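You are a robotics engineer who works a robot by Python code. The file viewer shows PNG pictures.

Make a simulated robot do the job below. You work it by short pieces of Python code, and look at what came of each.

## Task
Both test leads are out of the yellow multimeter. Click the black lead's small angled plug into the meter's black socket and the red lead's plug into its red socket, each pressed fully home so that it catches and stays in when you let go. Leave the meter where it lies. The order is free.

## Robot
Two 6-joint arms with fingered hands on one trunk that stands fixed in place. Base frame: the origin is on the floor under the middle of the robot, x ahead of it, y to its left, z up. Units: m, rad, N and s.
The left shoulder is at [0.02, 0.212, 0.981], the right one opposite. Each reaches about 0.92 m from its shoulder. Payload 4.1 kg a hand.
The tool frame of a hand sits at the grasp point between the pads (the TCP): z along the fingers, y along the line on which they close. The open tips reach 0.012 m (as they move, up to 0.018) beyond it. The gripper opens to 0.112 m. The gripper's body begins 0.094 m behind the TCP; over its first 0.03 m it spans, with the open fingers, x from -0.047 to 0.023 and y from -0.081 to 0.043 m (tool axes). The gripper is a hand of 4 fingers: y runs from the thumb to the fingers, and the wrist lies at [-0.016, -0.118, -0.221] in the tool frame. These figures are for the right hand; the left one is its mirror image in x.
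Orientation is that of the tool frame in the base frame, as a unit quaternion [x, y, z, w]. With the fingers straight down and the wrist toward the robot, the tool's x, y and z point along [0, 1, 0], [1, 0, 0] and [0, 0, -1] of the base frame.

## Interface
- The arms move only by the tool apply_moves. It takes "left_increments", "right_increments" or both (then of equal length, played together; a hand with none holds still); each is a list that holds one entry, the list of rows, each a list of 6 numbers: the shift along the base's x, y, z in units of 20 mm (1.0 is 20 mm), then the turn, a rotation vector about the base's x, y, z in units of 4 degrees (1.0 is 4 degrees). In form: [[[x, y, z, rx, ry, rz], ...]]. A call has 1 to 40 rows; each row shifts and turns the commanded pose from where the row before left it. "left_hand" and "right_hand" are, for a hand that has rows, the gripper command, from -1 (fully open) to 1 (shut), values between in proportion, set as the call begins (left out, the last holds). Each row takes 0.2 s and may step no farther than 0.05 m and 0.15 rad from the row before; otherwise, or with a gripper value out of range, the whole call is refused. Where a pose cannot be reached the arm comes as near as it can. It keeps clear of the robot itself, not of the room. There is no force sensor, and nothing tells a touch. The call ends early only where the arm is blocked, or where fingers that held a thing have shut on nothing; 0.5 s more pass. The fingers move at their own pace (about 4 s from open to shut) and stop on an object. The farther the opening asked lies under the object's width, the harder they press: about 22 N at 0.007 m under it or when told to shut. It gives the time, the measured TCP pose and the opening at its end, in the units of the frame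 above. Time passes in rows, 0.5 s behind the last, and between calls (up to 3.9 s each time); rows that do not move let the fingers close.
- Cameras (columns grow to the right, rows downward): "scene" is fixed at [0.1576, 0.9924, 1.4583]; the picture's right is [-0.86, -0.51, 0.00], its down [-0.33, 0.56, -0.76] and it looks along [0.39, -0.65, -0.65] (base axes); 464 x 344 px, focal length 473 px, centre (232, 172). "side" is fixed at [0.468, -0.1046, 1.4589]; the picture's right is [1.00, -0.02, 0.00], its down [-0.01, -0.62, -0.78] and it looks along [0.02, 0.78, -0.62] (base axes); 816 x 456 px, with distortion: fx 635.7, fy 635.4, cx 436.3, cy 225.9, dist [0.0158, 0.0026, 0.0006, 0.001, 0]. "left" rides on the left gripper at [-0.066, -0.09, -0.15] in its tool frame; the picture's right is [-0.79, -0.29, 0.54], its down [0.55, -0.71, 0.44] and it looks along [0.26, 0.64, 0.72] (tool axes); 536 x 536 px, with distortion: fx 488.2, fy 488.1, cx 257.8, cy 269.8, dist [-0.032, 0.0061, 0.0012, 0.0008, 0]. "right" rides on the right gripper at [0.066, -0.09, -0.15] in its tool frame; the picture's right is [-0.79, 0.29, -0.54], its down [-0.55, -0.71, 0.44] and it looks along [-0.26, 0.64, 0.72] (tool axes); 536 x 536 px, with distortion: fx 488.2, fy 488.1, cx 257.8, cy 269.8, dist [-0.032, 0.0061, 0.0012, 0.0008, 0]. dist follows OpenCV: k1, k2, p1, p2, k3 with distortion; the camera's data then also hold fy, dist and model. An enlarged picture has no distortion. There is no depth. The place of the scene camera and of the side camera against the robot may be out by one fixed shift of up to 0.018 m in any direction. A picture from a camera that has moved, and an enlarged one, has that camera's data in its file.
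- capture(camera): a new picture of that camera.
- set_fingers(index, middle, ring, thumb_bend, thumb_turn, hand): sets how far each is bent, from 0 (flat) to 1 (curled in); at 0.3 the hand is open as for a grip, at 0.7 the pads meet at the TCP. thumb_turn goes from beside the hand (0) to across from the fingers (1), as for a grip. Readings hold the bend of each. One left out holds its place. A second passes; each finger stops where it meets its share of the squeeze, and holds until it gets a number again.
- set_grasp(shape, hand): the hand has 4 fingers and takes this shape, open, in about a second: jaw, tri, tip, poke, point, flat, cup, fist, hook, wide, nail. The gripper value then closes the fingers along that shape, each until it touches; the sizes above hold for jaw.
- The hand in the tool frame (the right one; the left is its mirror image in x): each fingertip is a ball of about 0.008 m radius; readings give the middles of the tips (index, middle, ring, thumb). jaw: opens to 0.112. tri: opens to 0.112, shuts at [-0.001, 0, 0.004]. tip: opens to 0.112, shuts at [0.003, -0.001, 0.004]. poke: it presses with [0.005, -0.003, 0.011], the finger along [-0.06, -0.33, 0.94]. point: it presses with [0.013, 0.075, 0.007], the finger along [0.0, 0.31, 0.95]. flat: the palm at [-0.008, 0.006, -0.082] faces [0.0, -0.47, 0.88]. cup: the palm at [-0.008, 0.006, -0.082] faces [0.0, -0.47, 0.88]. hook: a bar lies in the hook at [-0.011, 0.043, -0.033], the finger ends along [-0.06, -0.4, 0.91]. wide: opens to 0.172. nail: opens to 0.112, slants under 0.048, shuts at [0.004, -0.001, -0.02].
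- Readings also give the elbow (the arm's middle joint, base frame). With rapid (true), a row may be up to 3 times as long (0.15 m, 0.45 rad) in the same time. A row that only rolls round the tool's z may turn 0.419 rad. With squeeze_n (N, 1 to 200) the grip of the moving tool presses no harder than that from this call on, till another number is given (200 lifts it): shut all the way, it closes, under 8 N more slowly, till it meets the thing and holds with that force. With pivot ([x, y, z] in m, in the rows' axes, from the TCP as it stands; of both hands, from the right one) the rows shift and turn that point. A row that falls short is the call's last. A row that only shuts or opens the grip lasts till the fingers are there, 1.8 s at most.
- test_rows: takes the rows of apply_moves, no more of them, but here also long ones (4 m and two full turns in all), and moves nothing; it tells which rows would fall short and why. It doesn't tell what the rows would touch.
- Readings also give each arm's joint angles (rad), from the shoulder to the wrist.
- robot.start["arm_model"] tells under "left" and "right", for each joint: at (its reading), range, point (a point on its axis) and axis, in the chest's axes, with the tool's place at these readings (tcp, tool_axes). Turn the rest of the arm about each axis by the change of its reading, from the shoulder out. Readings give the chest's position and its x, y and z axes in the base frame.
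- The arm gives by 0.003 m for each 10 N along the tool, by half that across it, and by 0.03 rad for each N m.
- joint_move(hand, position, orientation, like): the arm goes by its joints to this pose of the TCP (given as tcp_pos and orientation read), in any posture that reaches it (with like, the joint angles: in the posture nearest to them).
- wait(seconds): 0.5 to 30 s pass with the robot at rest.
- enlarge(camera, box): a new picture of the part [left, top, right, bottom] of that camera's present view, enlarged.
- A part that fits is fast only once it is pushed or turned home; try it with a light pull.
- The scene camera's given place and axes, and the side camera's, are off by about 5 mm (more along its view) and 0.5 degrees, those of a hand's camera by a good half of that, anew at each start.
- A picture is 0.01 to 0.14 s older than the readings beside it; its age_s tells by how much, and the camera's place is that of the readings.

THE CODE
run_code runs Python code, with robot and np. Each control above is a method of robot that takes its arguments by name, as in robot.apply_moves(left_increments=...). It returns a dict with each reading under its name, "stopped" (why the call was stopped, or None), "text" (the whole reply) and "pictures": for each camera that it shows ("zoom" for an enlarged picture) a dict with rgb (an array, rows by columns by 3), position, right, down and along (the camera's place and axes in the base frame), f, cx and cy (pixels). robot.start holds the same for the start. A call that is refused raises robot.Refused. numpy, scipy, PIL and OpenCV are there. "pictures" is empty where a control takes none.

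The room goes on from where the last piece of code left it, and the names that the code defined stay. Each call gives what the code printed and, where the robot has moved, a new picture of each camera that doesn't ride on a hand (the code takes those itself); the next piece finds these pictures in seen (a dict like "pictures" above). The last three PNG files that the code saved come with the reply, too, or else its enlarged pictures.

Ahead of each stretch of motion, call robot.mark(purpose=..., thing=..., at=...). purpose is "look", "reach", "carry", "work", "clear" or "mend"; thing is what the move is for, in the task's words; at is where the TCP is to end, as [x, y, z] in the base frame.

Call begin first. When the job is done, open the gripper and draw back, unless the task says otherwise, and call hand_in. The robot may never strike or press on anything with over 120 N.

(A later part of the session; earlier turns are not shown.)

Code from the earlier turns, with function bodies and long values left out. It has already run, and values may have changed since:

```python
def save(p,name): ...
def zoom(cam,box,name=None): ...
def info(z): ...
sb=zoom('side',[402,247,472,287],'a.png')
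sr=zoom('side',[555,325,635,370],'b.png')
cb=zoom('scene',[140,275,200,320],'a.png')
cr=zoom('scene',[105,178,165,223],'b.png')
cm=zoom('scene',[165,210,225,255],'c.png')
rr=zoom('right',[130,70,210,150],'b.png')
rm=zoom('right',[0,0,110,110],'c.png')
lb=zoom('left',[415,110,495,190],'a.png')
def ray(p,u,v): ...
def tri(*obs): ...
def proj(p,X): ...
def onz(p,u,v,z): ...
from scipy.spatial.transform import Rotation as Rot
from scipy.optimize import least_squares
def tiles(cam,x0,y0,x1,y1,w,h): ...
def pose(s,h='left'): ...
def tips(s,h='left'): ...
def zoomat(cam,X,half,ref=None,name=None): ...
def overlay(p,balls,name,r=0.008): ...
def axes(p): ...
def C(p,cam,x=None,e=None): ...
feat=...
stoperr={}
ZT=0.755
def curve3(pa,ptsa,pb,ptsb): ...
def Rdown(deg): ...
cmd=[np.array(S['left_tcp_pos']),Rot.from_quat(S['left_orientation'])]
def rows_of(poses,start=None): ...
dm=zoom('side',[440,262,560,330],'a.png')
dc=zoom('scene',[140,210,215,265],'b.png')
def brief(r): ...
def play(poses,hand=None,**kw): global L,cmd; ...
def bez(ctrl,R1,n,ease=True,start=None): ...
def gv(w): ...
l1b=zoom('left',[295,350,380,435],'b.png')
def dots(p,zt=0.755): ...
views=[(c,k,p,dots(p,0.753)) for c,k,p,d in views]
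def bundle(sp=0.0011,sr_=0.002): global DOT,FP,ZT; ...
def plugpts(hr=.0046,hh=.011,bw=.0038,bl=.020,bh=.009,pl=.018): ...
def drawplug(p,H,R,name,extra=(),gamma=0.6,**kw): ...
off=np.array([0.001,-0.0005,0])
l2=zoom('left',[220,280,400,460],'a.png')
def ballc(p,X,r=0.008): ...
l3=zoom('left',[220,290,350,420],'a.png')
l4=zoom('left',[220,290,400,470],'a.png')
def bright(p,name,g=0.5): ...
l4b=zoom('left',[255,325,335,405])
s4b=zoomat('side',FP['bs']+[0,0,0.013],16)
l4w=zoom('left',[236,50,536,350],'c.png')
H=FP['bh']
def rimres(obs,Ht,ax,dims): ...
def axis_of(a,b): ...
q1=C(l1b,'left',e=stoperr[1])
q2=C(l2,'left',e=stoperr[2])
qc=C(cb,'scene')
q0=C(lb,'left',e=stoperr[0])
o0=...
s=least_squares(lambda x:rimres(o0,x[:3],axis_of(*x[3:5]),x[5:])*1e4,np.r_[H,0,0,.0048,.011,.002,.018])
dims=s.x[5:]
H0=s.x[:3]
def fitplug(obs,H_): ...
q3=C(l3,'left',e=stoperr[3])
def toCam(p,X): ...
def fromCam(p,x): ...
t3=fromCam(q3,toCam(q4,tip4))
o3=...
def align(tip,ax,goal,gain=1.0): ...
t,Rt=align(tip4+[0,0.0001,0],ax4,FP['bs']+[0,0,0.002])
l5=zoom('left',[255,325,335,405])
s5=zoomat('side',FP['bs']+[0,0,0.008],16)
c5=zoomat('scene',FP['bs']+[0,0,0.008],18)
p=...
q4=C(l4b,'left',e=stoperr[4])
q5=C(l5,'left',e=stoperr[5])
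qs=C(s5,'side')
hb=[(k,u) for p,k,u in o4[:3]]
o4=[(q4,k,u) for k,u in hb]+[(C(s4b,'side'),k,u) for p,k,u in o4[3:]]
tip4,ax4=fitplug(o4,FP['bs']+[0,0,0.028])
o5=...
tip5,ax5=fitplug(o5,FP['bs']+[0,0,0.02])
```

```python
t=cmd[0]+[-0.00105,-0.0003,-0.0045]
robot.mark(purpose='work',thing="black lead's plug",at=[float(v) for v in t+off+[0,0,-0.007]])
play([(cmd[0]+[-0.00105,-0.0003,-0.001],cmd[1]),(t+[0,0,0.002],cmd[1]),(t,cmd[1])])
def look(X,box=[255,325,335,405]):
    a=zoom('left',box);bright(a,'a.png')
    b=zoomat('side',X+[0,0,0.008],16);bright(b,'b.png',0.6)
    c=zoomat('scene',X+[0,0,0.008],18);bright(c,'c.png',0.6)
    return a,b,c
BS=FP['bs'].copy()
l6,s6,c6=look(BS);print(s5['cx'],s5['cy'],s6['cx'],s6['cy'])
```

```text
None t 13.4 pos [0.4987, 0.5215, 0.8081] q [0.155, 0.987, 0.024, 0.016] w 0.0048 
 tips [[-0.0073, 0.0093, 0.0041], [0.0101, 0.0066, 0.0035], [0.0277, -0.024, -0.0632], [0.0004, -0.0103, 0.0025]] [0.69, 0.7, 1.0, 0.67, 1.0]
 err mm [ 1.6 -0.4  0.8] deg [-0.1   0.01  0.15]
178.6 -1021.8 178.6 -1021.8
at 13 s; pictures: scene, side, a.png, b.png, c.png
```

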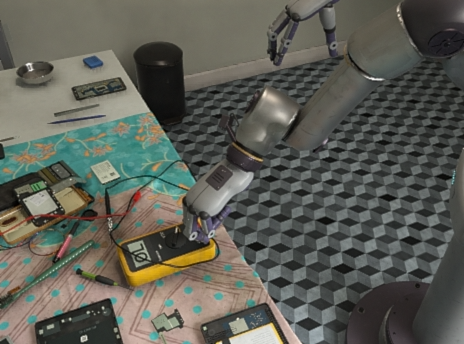

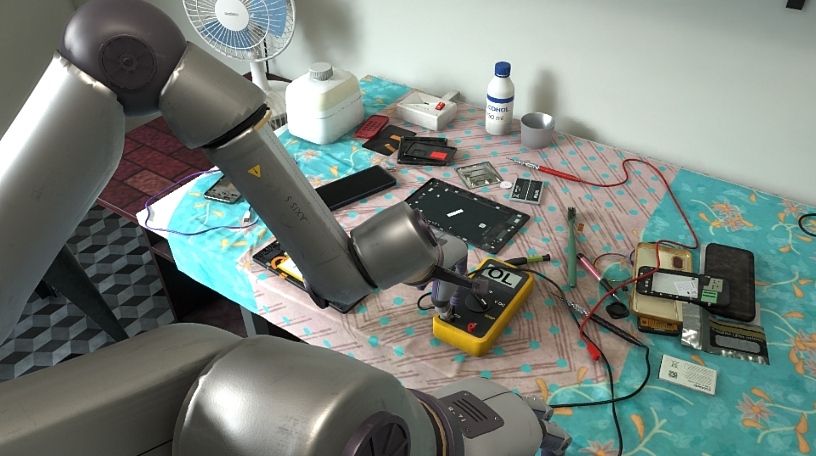

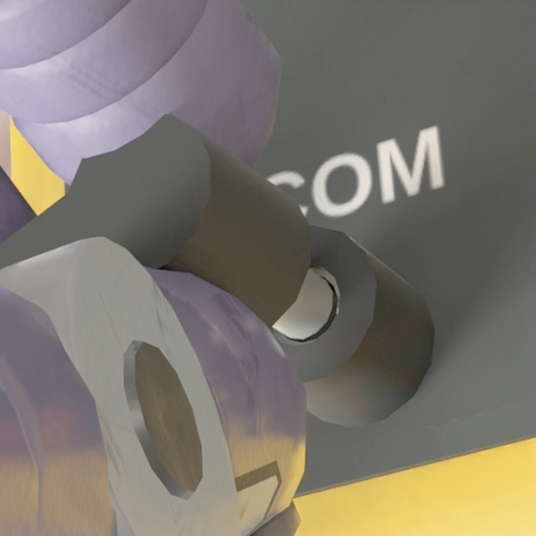

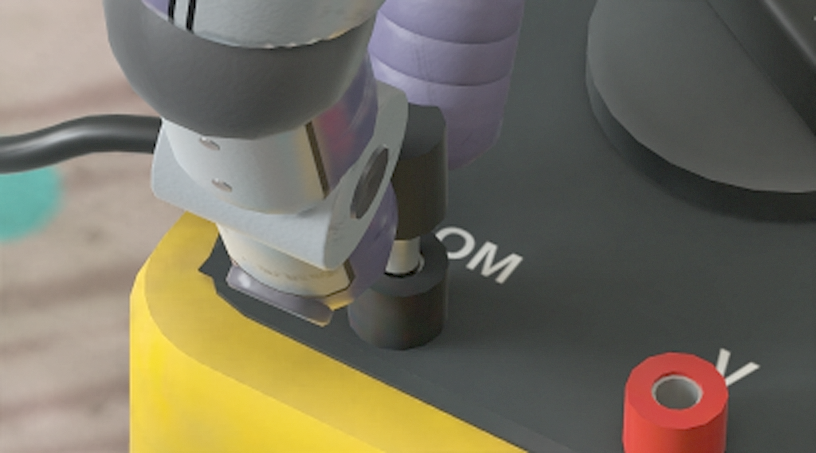

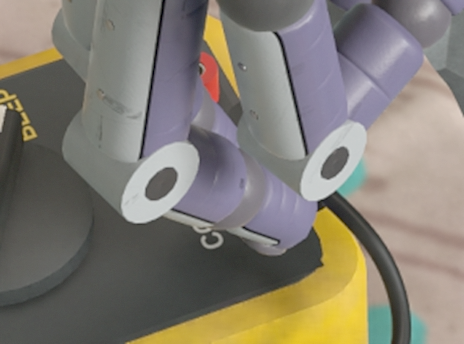

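```python
for box in ([200,200,536,536],[200,0,536,336],[0,200,336,536]): views.append(('left',6,(p:=zoom('left',box)),dots(p,ZT)))
feat['bs6']=[('left',6,l6,304,304),('side',0,s6,400,262)]
feat['O6']=[('left',6,l6,342,185)]
del feat['O6']
bundle()
q6=C(l6,'left',e=stoperr[6]);qs=C(s6,'side')
print(onz(qs,400,262,FP['bs'][2]),onz(q6,304,304,FP['bs'][2]))
o6=[(q6,'top',[(168,114),(196,130),(211,160),(210,200),(193,237),(164,265)]),(q6,'bot',[(297,203),(311,231),(310,270),(296,303),(272,326)]),
(qs,'top',[(438,106),(446,121),(445,136)]),(qs,'bot',[(445,211),(437,227),(421,236),(403,239)])]
tip6,ax6=fitplug(o6,FP['bs']+[0,0,0.018]);print('offset',(tip6-FP['bs'])*1000)
print('unloaded tip',(fromCam(q6,toCam(q5,tip5))-FP['bs'])*1000)
```

```text
side [-1.   3.  10.1 -0.8  2.  -2.7]
scene [-5.8 11.1 -2.3  7.5  3.2 -4.7]
left [-1.5  3.2 -2.6  1.8  0.6 -1.2]
right [ 2.3 -0.6  3.3 -4.1 -0.7 -2.7]
stop 0 [-0.3  0.3 -1.2 -1.9  1.   0.3]
stop 1 [-0.3  0.2 -0.3 -0.4 -0.2  0. ]
stop 2 [ 0.1 -0.1  0.6  0.4  0.4 -0.1]
stop 3 [ 0.1  0.2  0.3 -0.2  0.  -1.1]
stop 4 [-0.2 -1.   0.4  1.4 -0.9 -0.2]
stop 5 [-0.2  0.3  0.5  0.9 -0.8  0.2]
stop 6 [-0.  -0.3 -0.2 -0.1  0.8  0.9]
zt 0.7490768687031845 n 39
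{'bh': array([0.5069, 0.6515, 0.7673]), 'rh': array([0.7014, 0.4714, 0.767 ]), 'rs': array([0.5302, 0.5017, 0.7916]), 'bs': array([0.5036, 0.5196, 0.7915]), 'mk': array([0.5496, 0.5401, 0.7994]), 'O': array([0.5098, 0.5289, 0.7841]), 'bs6': array([0.5034, 0.52  , 0.7912]), 'rms': np.float64(0.4854), 'med': np.float64(0.2777)}
[0.50338234 0.51965039 0.79150496] [0.50339601 0.51979321 0.79150496]
pin tip [0.50313 0.51908 0.79254] lean deg [ 1.4 -2. ] rms mm 0.152 sd [0.18 0.41 0.43] [0.7 0.7]
offset [-0.50768423 -0.52388086  1.03769152]
unloaded tip [-0.79725882  0.62569103 -0.08015318]
at 13 s; pictures: 104_zoom.png, 105_zoom.png, 106_zoom.png
```

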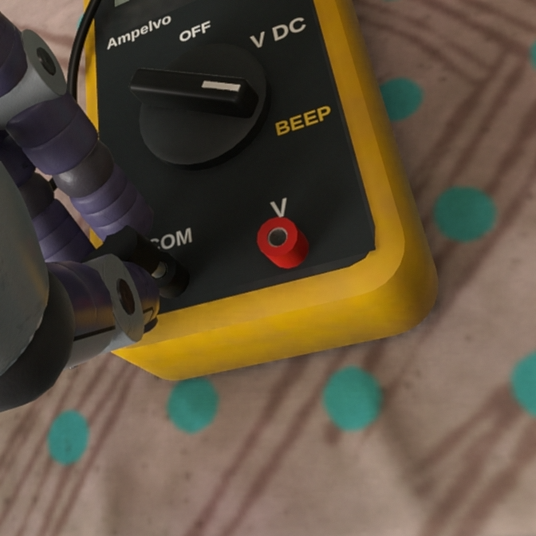

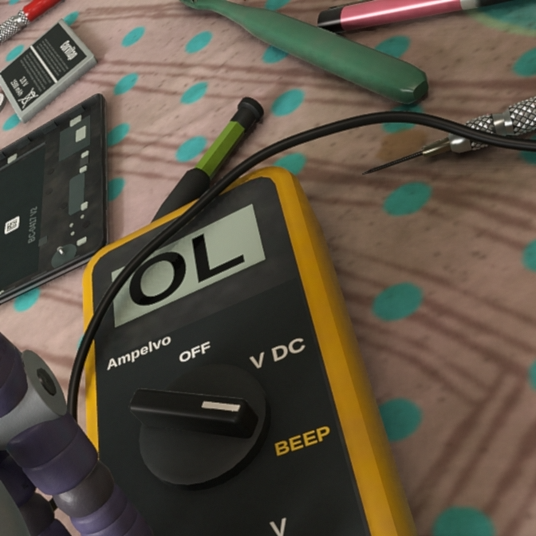

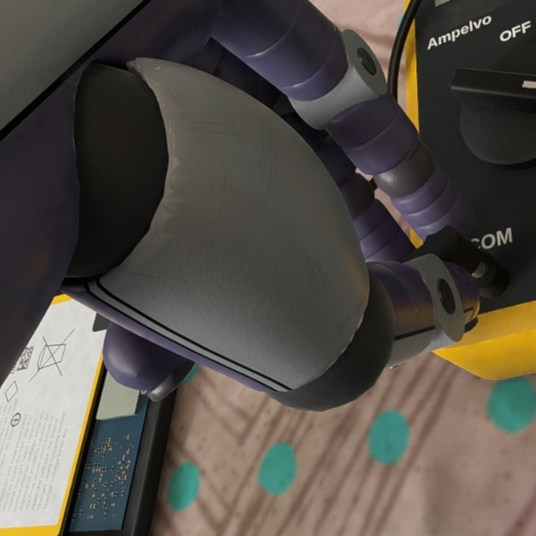

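```python
p0=cmd[0]+[0.0006,-0.0002,0]
play([(p0+[0,0,-d],cmd[1]) for d in (0.001,0.0025,0.004,0.0055,0.007,0.008)])
l7,s7,c7=look(BS)
```

```text
None t 14.8 pos [0.4989, 0.5218, 0.8034] q [0.155, 0.987, 0.027, 0.017] w 0.0053 
 tips [[-0.0073, 0.0093, 0.0041], [0.0112, 0.0079, 0.0048], [0.0277, -0.024, -0.0632], [0.001, -0.0111, 0.002]] [0.7, 0.7, 1.0, 0.67, 1.0]
 err mm [1.2 0.1 4.1] deg [ 0.22 -0.16  0.15]
at 15 s; pictures: scene, side, a.png, b.png, c.png
```

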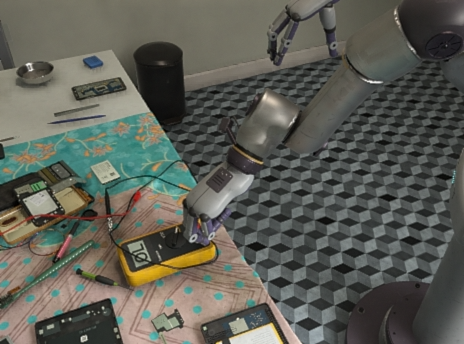

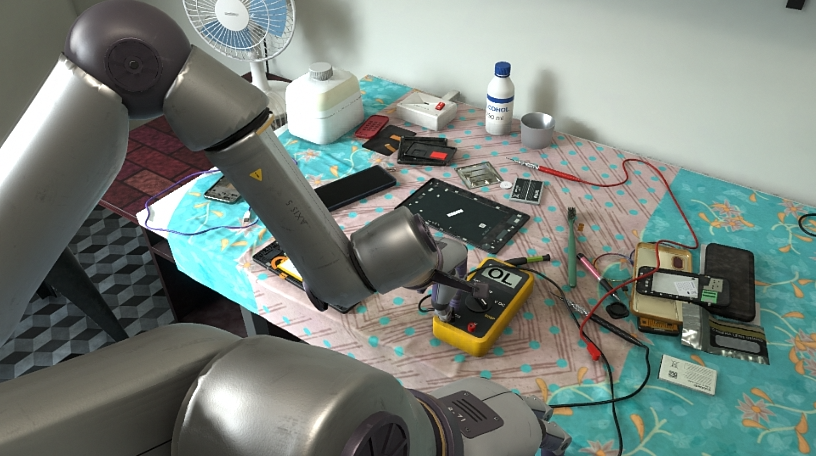

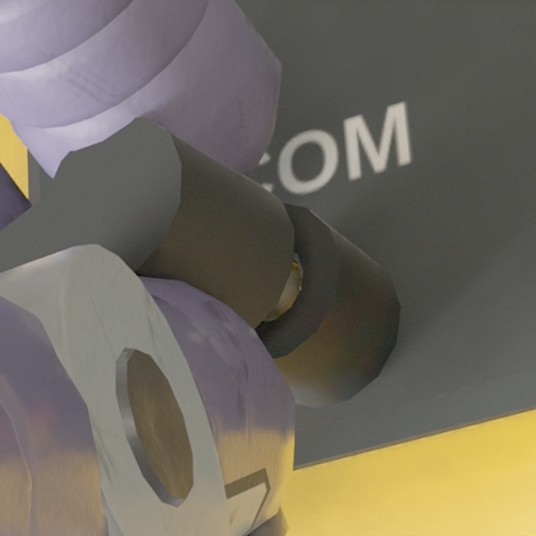

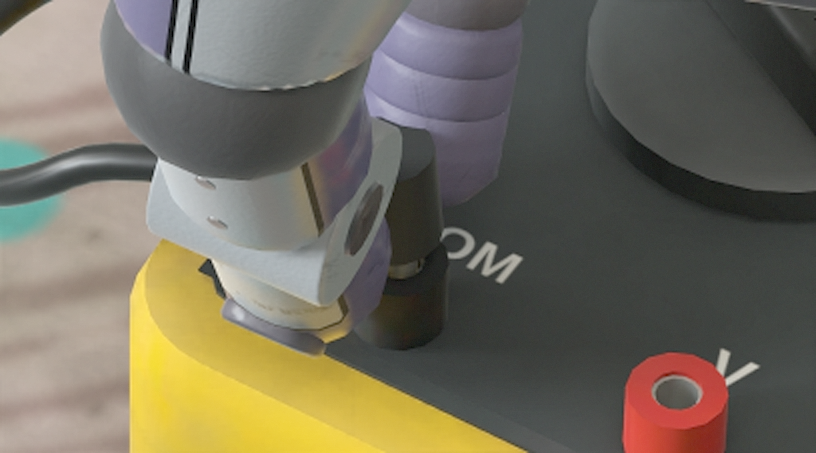

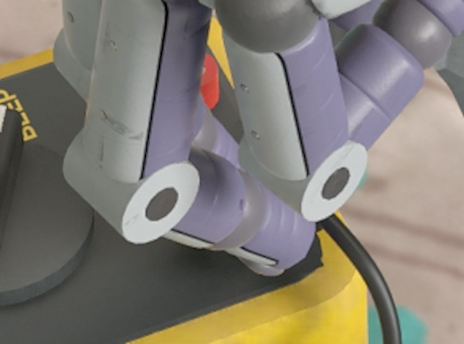

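```python
for box in ([200,200,536,536],[200,0,536,336],[0,200,336,536]): views.append(('left',7,(p:=zoom('left',box)),dots(p,ZT)))
feat['O6']=[('left',6,l6,342,185),('left',7,l7,307.5,162)]
feat['bs6'].append(('left',7,l7,266,282))
bundle()
q7=C(l7,'left',e=stoperr[7]);qs=C(s7,'side')
o7=[(q7,'top',[(140,116),(168,131),(181,160),(180,199),(166,237),(143,266)]),(q7,'bot',[(282,202),(295,228),(295,265),(280,300),(257,325)]),
(qs,'top',[(426,130),(434,143),(433,160),(420,174)]),(qs,'bot',[(441,235),(432,251),(417,262),(397,266)])]
tip7,ax7=fitplug(o7,FP['bs']+[0,0,0.015]);print('offset',(tip7-FP['bs'])*1000)
print('unloaded tip',(fromCam(q7,toCam(q5,tip5))-FP['bs'])*1000)
l7b=zoom('left',[255,325,335,405]);bright(l7b,'a.png');s7b=zoomat('side',BS+[0,0,0.005],10);bright(s7b,'b.png',0.5)
```

```text
side [-0.9  2.8 10.1 -0.8  2.  -2.8]
scene [-5.8 10.9 -2.3  7.4  3.  -4.7]
left [-1.4  3.2 -2.7  2.   0.6 -1.4]
right [ 2.4 -0.8  3.4 -4.  -0.7 -2.8]
stop 0 [-0.2  0.4 -1.2 -1.8  0.9  0.4]
stop 1 [-0.3  0.2 -0.3 -0.4 -0.2  0. ]
stop 2 [ 0.1 -0.1  0.6  0.4  0.4 -0.2]
stop 3 [ 0.1  0.3  0.4 -0.2  0.1 -1.1]
stop 4 [-0.1 -0.8  0.6  1.3 -0.8 -0.2]
stop 5 [-0.1  0.5  0.6  0.8 -0.7  0.3]
stop 6 [ 0.  -0.1 -0.  -0.3  0.9  1. ]
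stop 7 [-0.2 -0.8 -0.5  0.4 -0.5 -0.3]
zt 0.7492467151046635 n 39
{'bh': array([0.5071, 0.6515, 0.7674]), 'rh': array([0.7015, 0.4715, 0.7672]), 'rs': array([0.5304, 0.5018, 0.7918]), 'bs': array([0.5038, 0.5197, 0.7917]), 'mk': array([0.5497, 0.5402, 0.7996]), 'O': array([0.5099, 0.529 , 0.7842]), 'bs6': array([0.5035, 0.52  , 0.7914]), 'O6': array([0.5094, 0.5296, 0.7836]), 'rms': np.float64(0.4685), 'med': np.float64(0.2557)}
pin tip [0.50351 0.51981 0.78779] lean deg [ 5.5 -4.5] rms mm 0.116 sd [0.14 0.31 0.33] [0.5 0.5]
offset [-0.27383377  0.12902181 -3.88353395]
unloaded tip [-0.63174015  1.19559636 -5.28481859]
at 15 s; pictures: a.png, b.png
```

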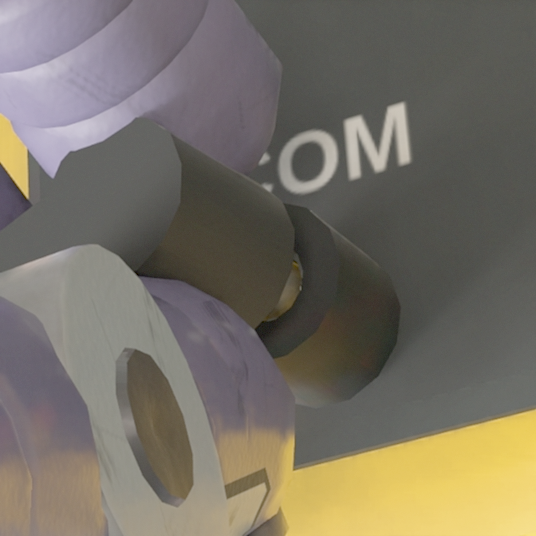

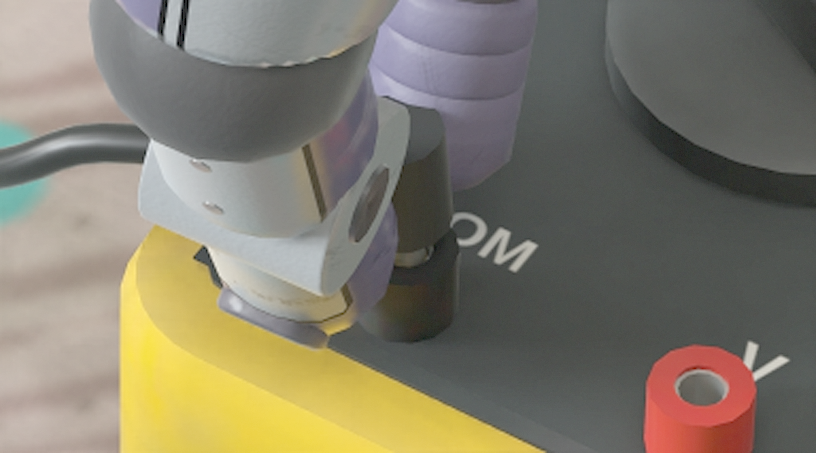

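```python
piv=tip7-ax7*0.002
dR=Rot.from_rotvec(np.cross(ax7,[0,0,-1.]))
tcp=np.array([*(cmd[0]+off)[:2],0.8025])
sh=piv+dR.apply(tcp-piv)-tcp;print(sh)
t=cmd[0]+sh+[0,0,-0.0035];Rt=dR*cmd[1]
ps=bez([cmd[0]+sh],Rt,3,ease=False);ps+=bez([t],Rt,3,ease=False,start=ps[-1])
play(ps)
l8,s8,c8=look(BS)
```

```text
[ 0.00124001 -0.00100304  0.00044334]
None t 16.3 pos [0.4994, 0.5202, 0.8017] q [0.16, 0.985, 0.059, -0.038] w 0.0051 
 tips [[-0.0073, 0.0093, 0.0041], [0.0117, 0.0069, 0.0041], [0.0277, -0.024, -0.0632], [0.0006, -0.0113, 0.0025]] [0.7, 0.7, 1.0, 0.67, 1.0]
 err mm [ 0.5 -0.5  5.4] deg [ 0.4   0.03 -0.25]
at 16 s; pictures: scene, side, a.png, b.png, c.png
```

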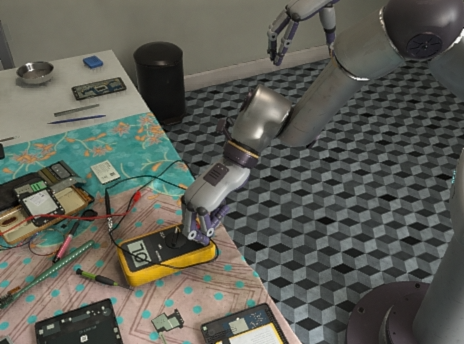

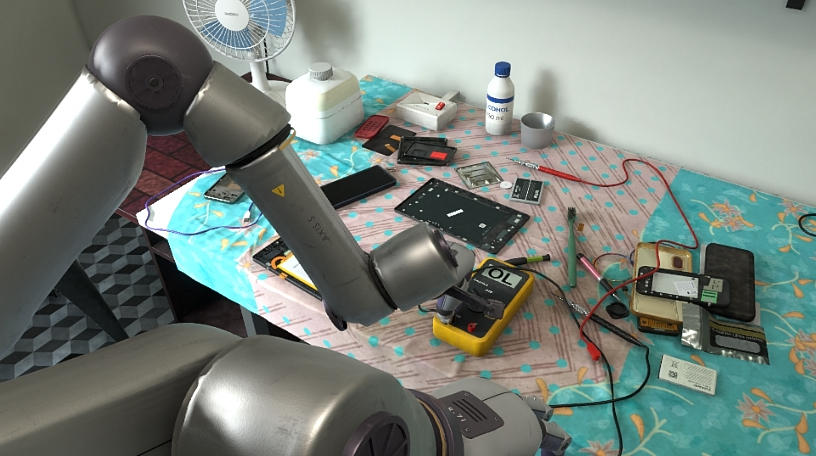

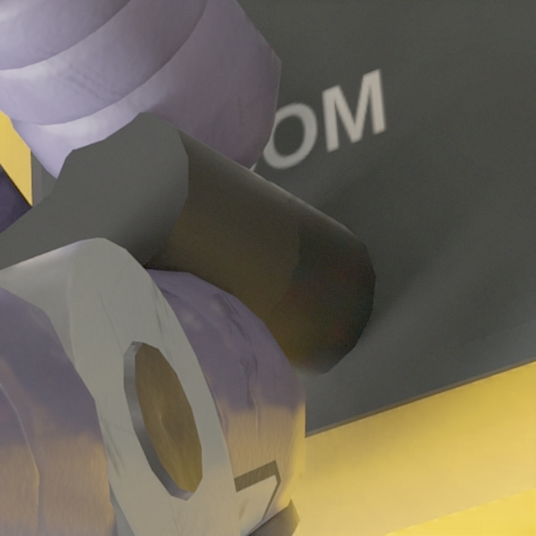

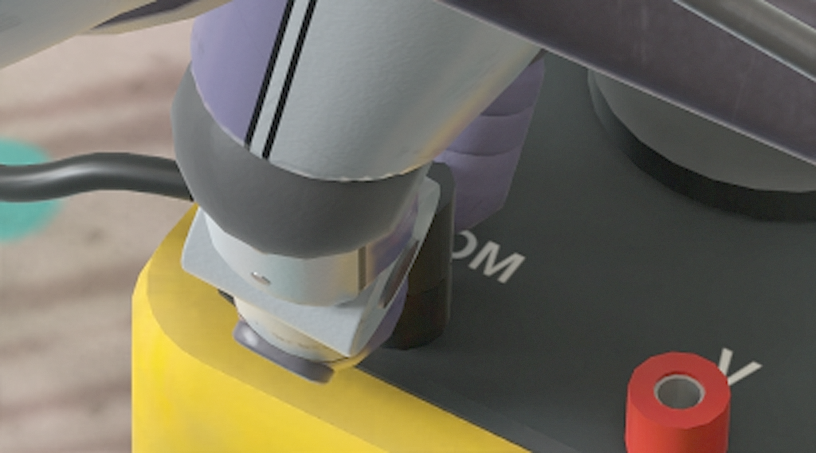

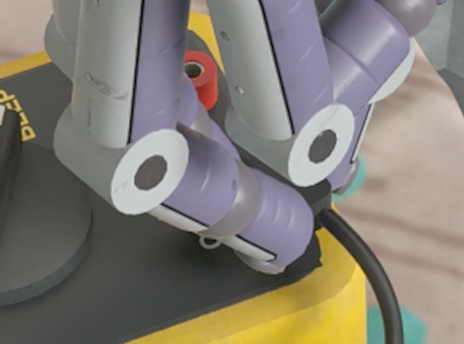

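```python
play([(cmd[0]+[0,0,d],cmd[1]) for d in (0.002,0.004,0.0058)])
l9,s9,c9=look(BS)
```

```text
None t 17.3 pos [0.5006, 0.5209, 0.802] q [0.16, 0.985, 0.057, -0.039] w 0.0051 
 tips [[-0.0073, 0.0093, 0.0041], [0.0117, 0.0069, 0.0041], [0.0277, -0.024, -0.0632], [0.0006, -0.0113, 0.0025]] [0.7, 0.7, 1.0, 0.67, 1.0]
 err mm [ 1.7  0.2 -0.1] deg [ 0.19  0.18 -0.24]
at 17 s; pictures: scene, side, a.png, b.png, c.png
```

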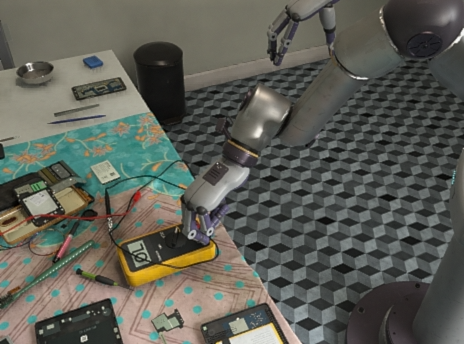

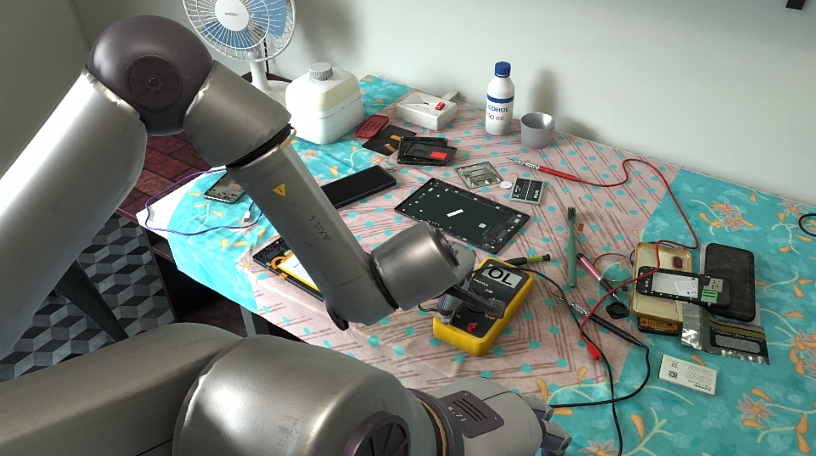

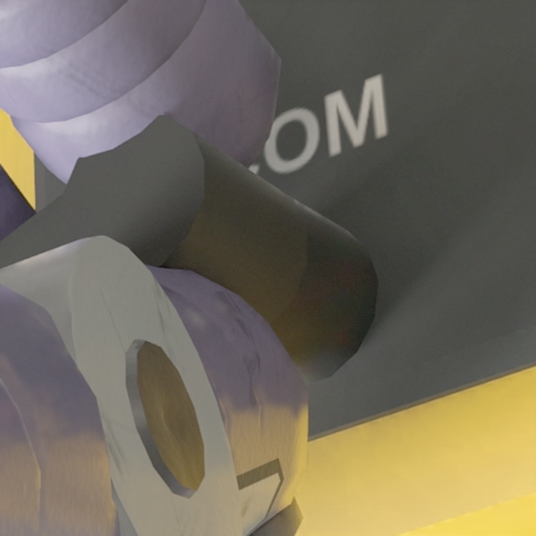

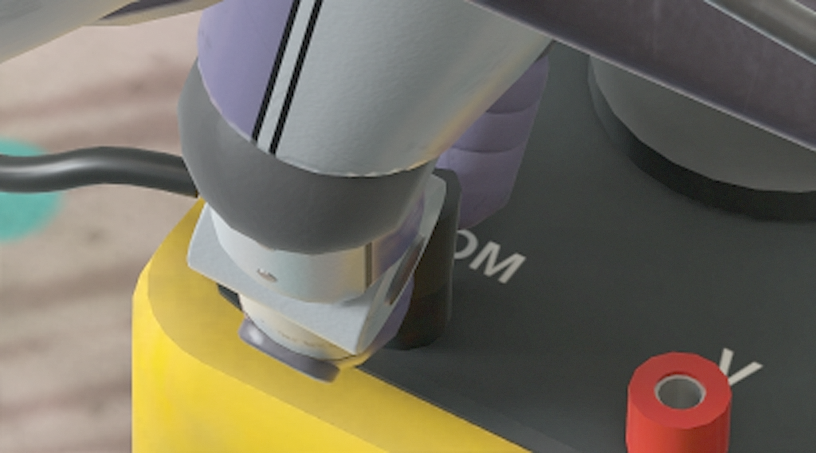

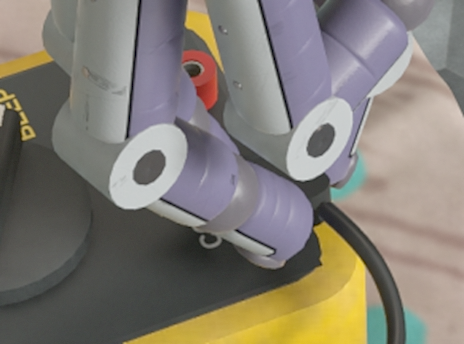

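```python
back=Rot.from_rotvec(-0.4*dR.as_rotvec())
play(bez([cmd[0]-0.4*sh+[0,0,0.002]],back*cmd[1],2,ease=False))
l10,s10,c10=look(BS)
```

```text
None t 18.1 pos [0.5005, 0.521, 0.8024] q [0.159, 0.986, 0.042, -0.016] w 0.0051 
 tips [[-0.0073, 0.0093, 0.0041], [0.0117, 0.0069, 0.0041], [0.0277, -0.024, -0.0632], [0.0006, -0.0113, 0.0025]] [0.7, 0.7, 1.0, 0.67, 1.0]
 err mm [ 2.1 -0.1 -1.5] deg [-0.15  0.04 -0.19]
at 18 s; pictures: scene, side, a.png, b.png, c.png
```

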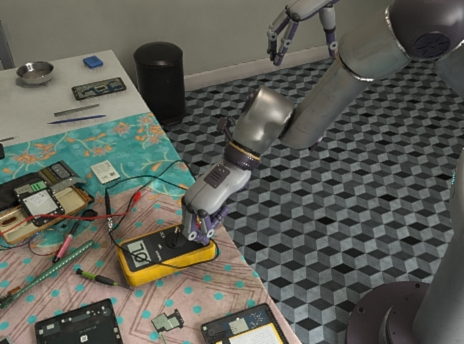

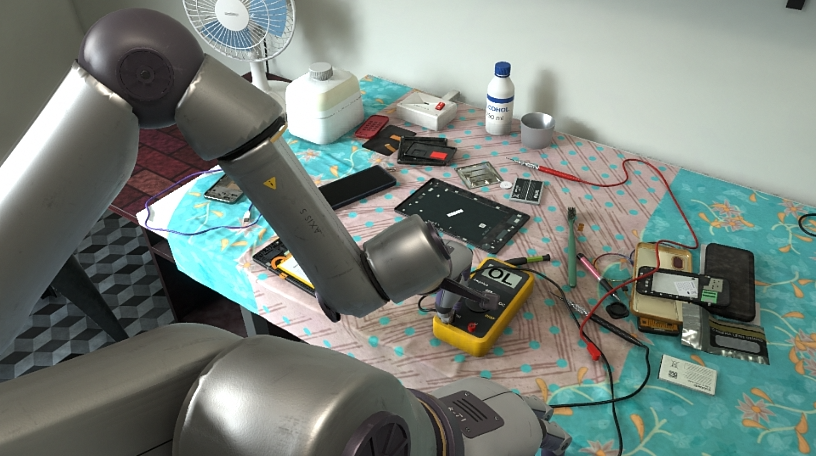

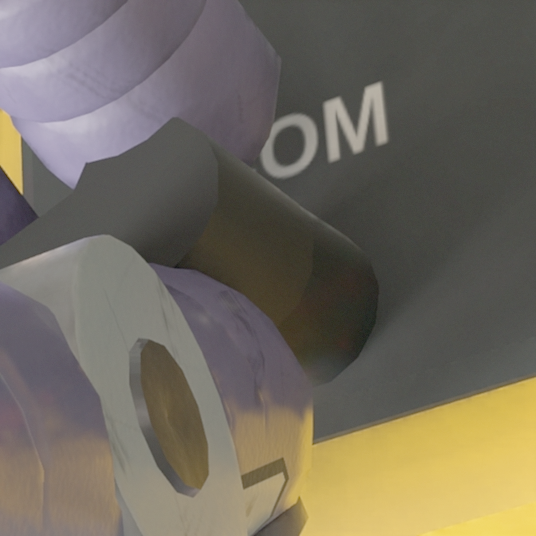

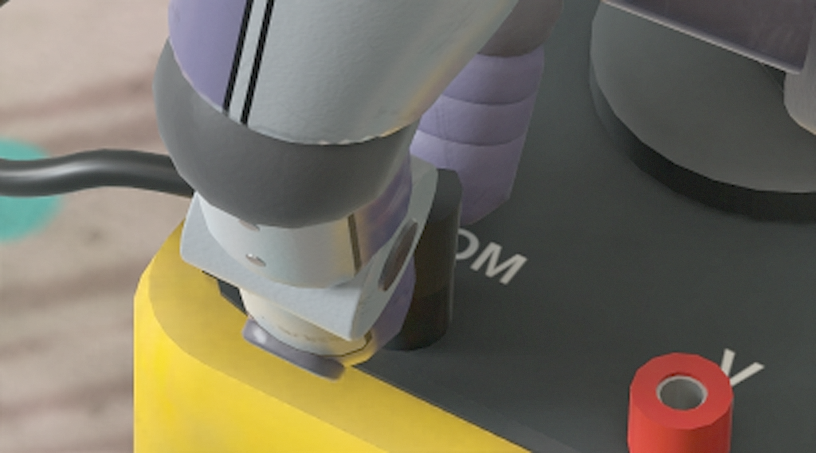

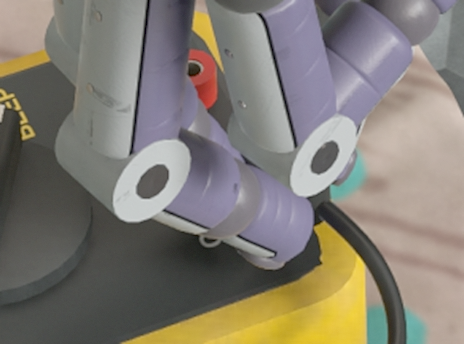

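```python
RH=FP['rh'].copy()
print(tri((C(sr,'side'),358,197),(C(cr,'scene'),238,155),(C(rr,'right'),266,219)),RH)
Rr=Rdown(22)
pre=RH+Rr.apply([0.005,0,0])+[0,0,0.04]-off
robot.mark(purpose='clear',thing="black lead's plug",at=[float(v) for v in cmd[0]+[0,0,0.03]])
play([(cmd[0]+[0.0005,0,-0.0015],cmd[1])]*3,hand=gv(0.021))
assert L['left_grip_width']>0.016
robot.mark(purpose='reach',thing="red lead's plug",at=[float(v) for v in RH+Rr.apply([0.005,0,0])])
play(bez([cmd[0]+[0,0,0.06],cmd[0]+[0.02,0,0.09],pre+[0,0,0.06],pre],Rr,14))
l=robot.capture(camera='left')['pictures']['left'];save(l,'a.png')
sB=zoomat('side',BS+[0.01,0,0.005],25);bright(sB,'b.png',0.6)
l11=zoomat('left',RH+Rr.apply([0.007,0,0.006]),45,ref=l);bright(l11,'c.png',0.8)
```

```text
(array([0.695 , 0.4872, 0.7666]), [0.0002, 0.0001, 0.0003]) [0.70151208 0.47148684 0.76717526]
None t 19.2 pos [0.4999, 0.5203, 0.8022] q [0.158, 0.986, 0.043, -0.015] w 0.0211 
 tips [[-0.0089, 0.0173, 0.0038], [0.011, 0.0175, 0.004], [0.0272, -0.0244, -0.0553], [-0.0002, -0.0188, 0.0027]] [0.63, 0.64, 0.98, 0.61, 1.0]
 err mm [ 1.  -0.8 -0.2] deg [-0.05 -0.1  -0.09]
None t 22.4 pos [0.6996, 0.4765, 0.807] q [0.56, 0.829, 0.003, -0.001] w 0.0193 
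 tips [[-0.0083, 0.0179, 0.0043], [0.0112, 0.0187, 0.0051], [0.0262, -0.0218, -0.0458], [-0.0009, -0.0182, 0.0042]] [0.62, 0.62, 0.94, 0.63, 1.0]
 err mm [ 1.  -0.1 -0.2] deg [ 0.35 -0.1  -0.08]
at 22 s; pictures: scene, side, a.png, b.png, c.png
```

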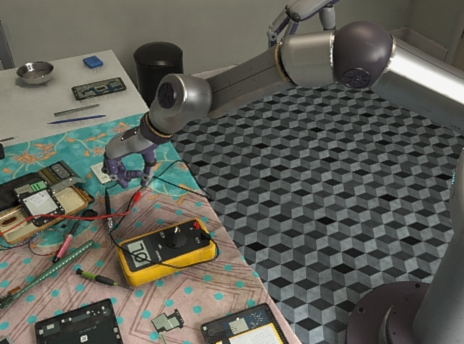

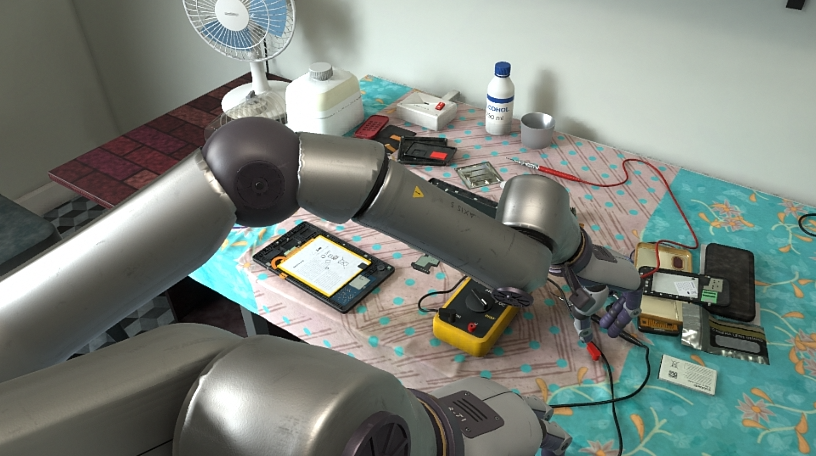

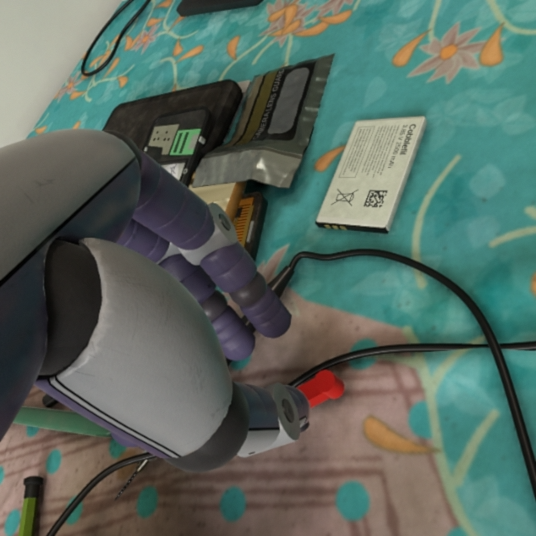

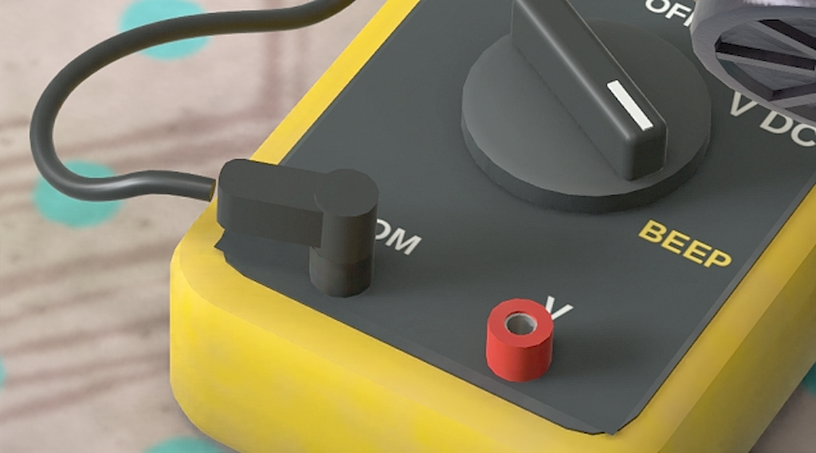

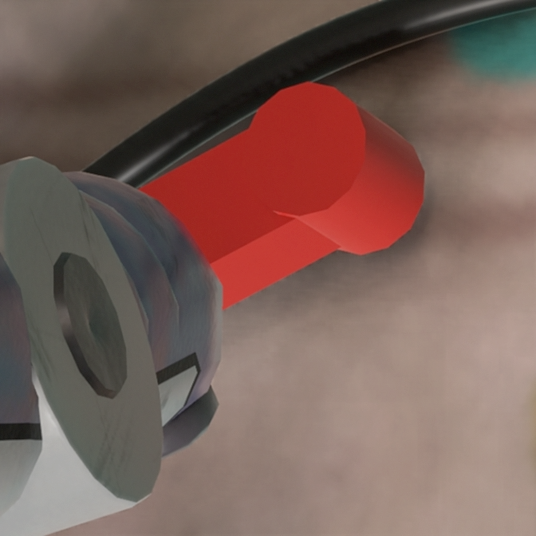

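```python
for box in ([200,200,536,536],[0,200,336,536]): views.append(('left',11,(p:=zoom('left',box)),dots(p,ZT)))
feat['rh'].append(('left',11,l11,306.5,149))
bundle();RH=FP['rh'].copy()
s11=zoomat('side',RH+[0,0,0.015],30);c11=zoomat('scene',RH+[0,0,0.015],25);r11=zoomat('right',RH+[0,0,0.015],45)
T=tips(L)[[0,1,3]]
for p,c,n in((s11,'side','a.png'),(c11,'scene','b.png'),(r11,'right','c.png')):
    q=C(p,c);drawplug(q,RH,Rr,n,[ballc(q,X) for X in T],hr=.005,bw=.004,gamma=0.8)
q=C(l11,'left',e=stoperr[11])
for uv in [(140,187),(248,127),(208,264),(298,217)]: print((Rr.inv().apply(onz(q,*uv,RH[2])-RH)*1000).round(1))
curve3(q,[(130,165),(200,110),(300,55),(400,17)],C(cr,'scene'),[(330,42),(290,74),(262,95),(232,130),(210,160),(195,205),(180,245)])
print('black top',tri((C(sB,'side'),348,192),(C(zoomat('scene',BS+[0,0,0.008],18),'scene'),232,172))[0],onz(C(sB,'side'),348,192,BS[2]+0.0106),BS)
```

```text
side [-0.   2.7  9.8 -0.9  1.6 -3.3]
scene [-6.  10.6 -2.6  7.2  2.5 -5.2]
left [-1.   2.8 -2.7  1.5  0.6 -2.1]
right [ 2.9 -0.8  3.9 -3.6 -0.7 -3.1]
stop 0 [-0.3  0.6 -1.2 -1.3  1.   0.4]
stop 1 [-0.3  0.1 -0.2 -0.5 -0.2 -0. ]
stop 2 [ 0.1 -0.2  0.6  0.4  0.4 -0.2]
stop 3 [ 0.1  0.2  0.4 -0.2  0.1 -1.2]
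stop 4 [-0.1 -0.6  0.6  1.4 -0.7 -0.2]
stop 5 [-0.1  0.7  0.6  0.9 -0.6  0.2]
stop 6 [ 0.   0.1 -0.  -0.2  1.   0.9]
stop 7 [-0.2 -0.7 -0.5  0.5 -0.3 -0.3]
stop 11 [-0.2 -0.5 -0.1 -1.   0.2  0.5]
zt 0.7490684973178714 n 39
{'bh': array([0.5076, 0.6518, 0.7673]), 'rh': array([0.7022, 0.4718, 0.767 ]), 'rs': array([0.531 , 0.5019, 0.7917]), 'bs': array([0.5044, 0.5198, 0.7915]), 'mk': array([0.5503, 0.5404, 0.7995]), 'O': array([0.5105, 0.5292, 0.7841]), 'bs6': array([0.5041, 0.5202, 0.7912]), 'O6': array([0.51  , 0.5297, 0.7835]), 'rms': np.float64(0.4678), 'med': np.float64(0.2416)}
[13.4  4.4  0. ]
[3.5 3.9 0. ]
[10.6 -3.9  0. ]
[ 2.7 -4.3  0. ]
(130, 165) (array([0.7048, 0.4894, 0.762 ]), [0.0, 0.0])
(200, 110) (array([0.7095, 0.4854, 0.757 ]), [0.0006, 0.0006])
(300, 55) (array([0.7151, 0.4795, 0.7504]), [0.0007, 0.0007])
(400, 17) (array([0.7207, 0.4744, 0.7422]), [0.0001, 0.0001])
black top [0.5056 0.5248 0.7972] [0.50522931 0.5200789  0.80206758] [0.50359132 0.51959827 0.79146758]
at 22 s; pictures: a.png, b.png, c.png
```

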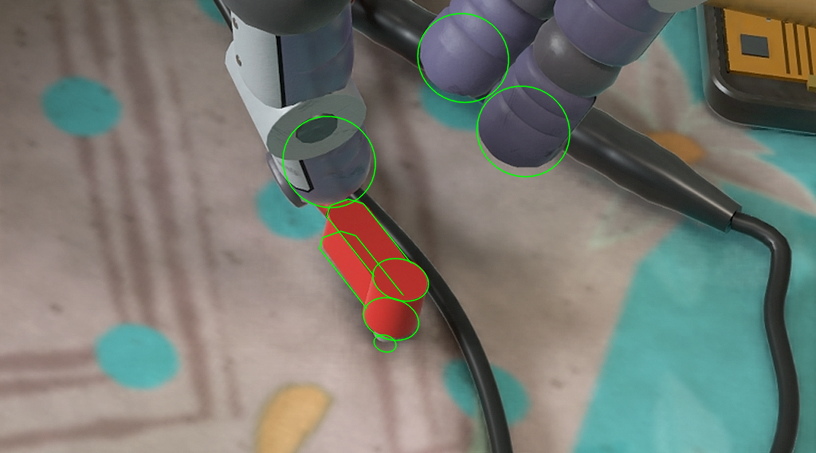

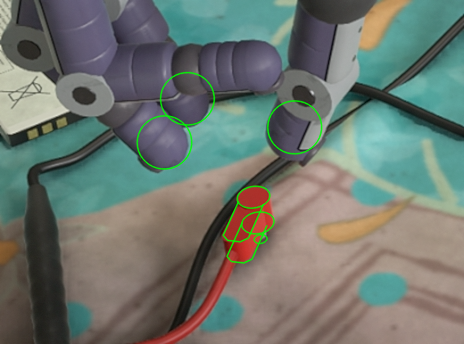

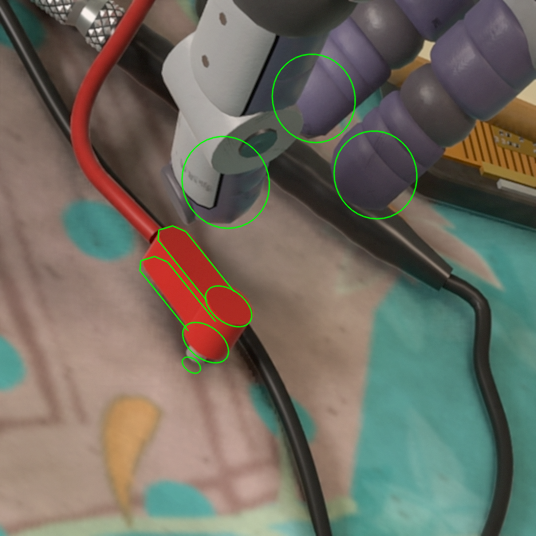

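```python
t=np.array([cmd[0][0]+0.0013,cmd[0][1]-0.0001,0.7672])
play(bez([t+[0,0,0.02],t],Rr,5))
s12=zoomat('side',RH+[0,0,0.0],22);c12=zoomat('scene',RH+[0,0,0.0],20);r12=zoomat('right',RH+[0,0,0.0],45);l12=zoom('left',[220,280,400,460])
T=tips(L)[[0,1,3]]
for p,c,n in((s12,'side','a.png'),(c12,'scene','b.png')):
    q=C(p,c);drawplug(q,RH,Rr,n,[ballc(q,X) for X in T],hr=.005,bw=.004,gamma=0.8)
save(l12,'c.png')
print((Rr.inv().apply(T-RH)*1000).round(1))
```

```text
None t 23.7 pos [0.7022, 0.4751, 0.7669] q [0.559, 0.829, 0.002, -0.001] w 0.0193 
 tips [[-0.0083, 0.0179, 0.0043], [0.0112, 0.0187, 0.0051], [0.0262, -0.0218, -0.0458], [-0.0009, -0.0182, 0.0042]] [0.62, 0.62, 0.94, 0.63, 1.0]
 err mm [ 2.3 -1.4 -0.3] deg [ 0.25 -0.03  0.02]
[[ -5.2  19.1   4.4]
 [ 14.3  19.9   5.1]
 [  2.2 -17.    4.3]]
at 24 s; pictures: scene, side, a.png, b.png, c.png
```

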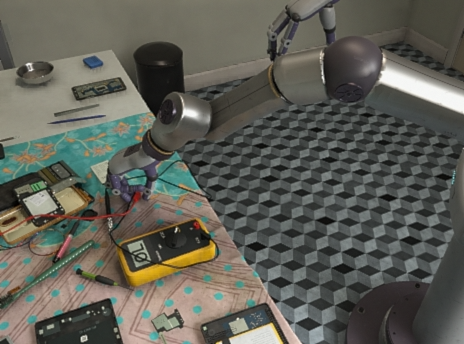

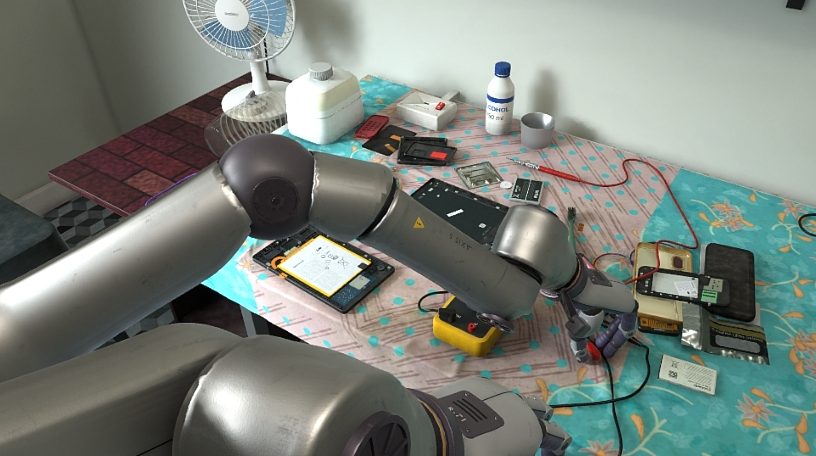

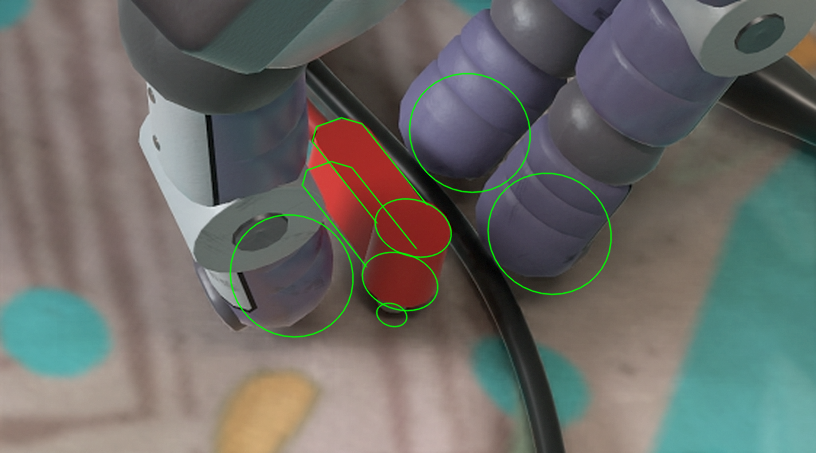

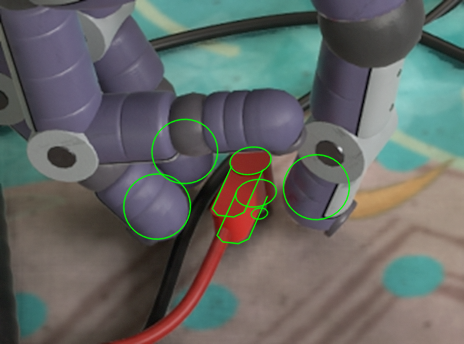

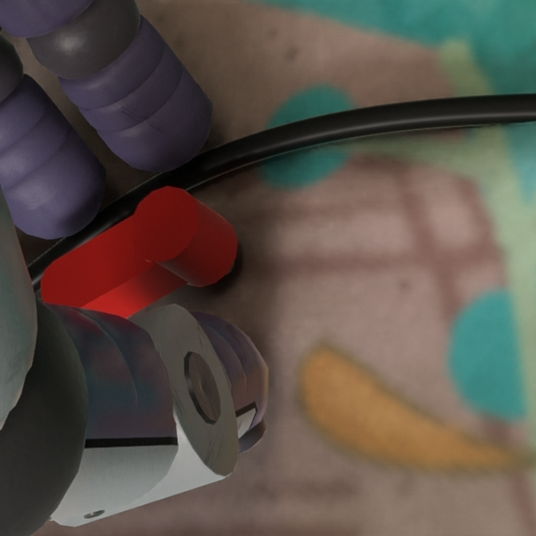

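```python
t=cmd[0]+Rr.apply([0.0006,0.0003,0])
play([(t,Rr)]*4,hand=1,squeeze_n=20)
s13=zoomat('side',RH,22,name='a.png');c13=zoomat('scene',RH,20,name='b.png');r13=zoomat('right',RH,45);l13=zoom('left',[245,315,335,405]);bright(l13,'c.png',0.7)
for box in ([200,200,536,536],[0,200,336,536]): views.append(('left',13,(p:=zoom('left',box)),dots(p,ZT)))
```

```text
None t 25.7 pos [0.7023, 0.4772, 0.7678] q [0.56, 0.829, 0.002, 0.0] w 0.0001 
 tips [[-0.0073, 0.0103, 0.0056], [0.0108, 0.0075, 0.0052], [0.0283, -0.0241, -0.0621], [-0.0005, -0.0105, 0.0036]] [0.68, 0.7, 1.0, 0.7, 1.0]
 err mm [2.3 0.  0.6] deg [ 0.19 -0.13 -0.08]
at 26 s; pictures: scene, side, a.png, b.png, c.png
```

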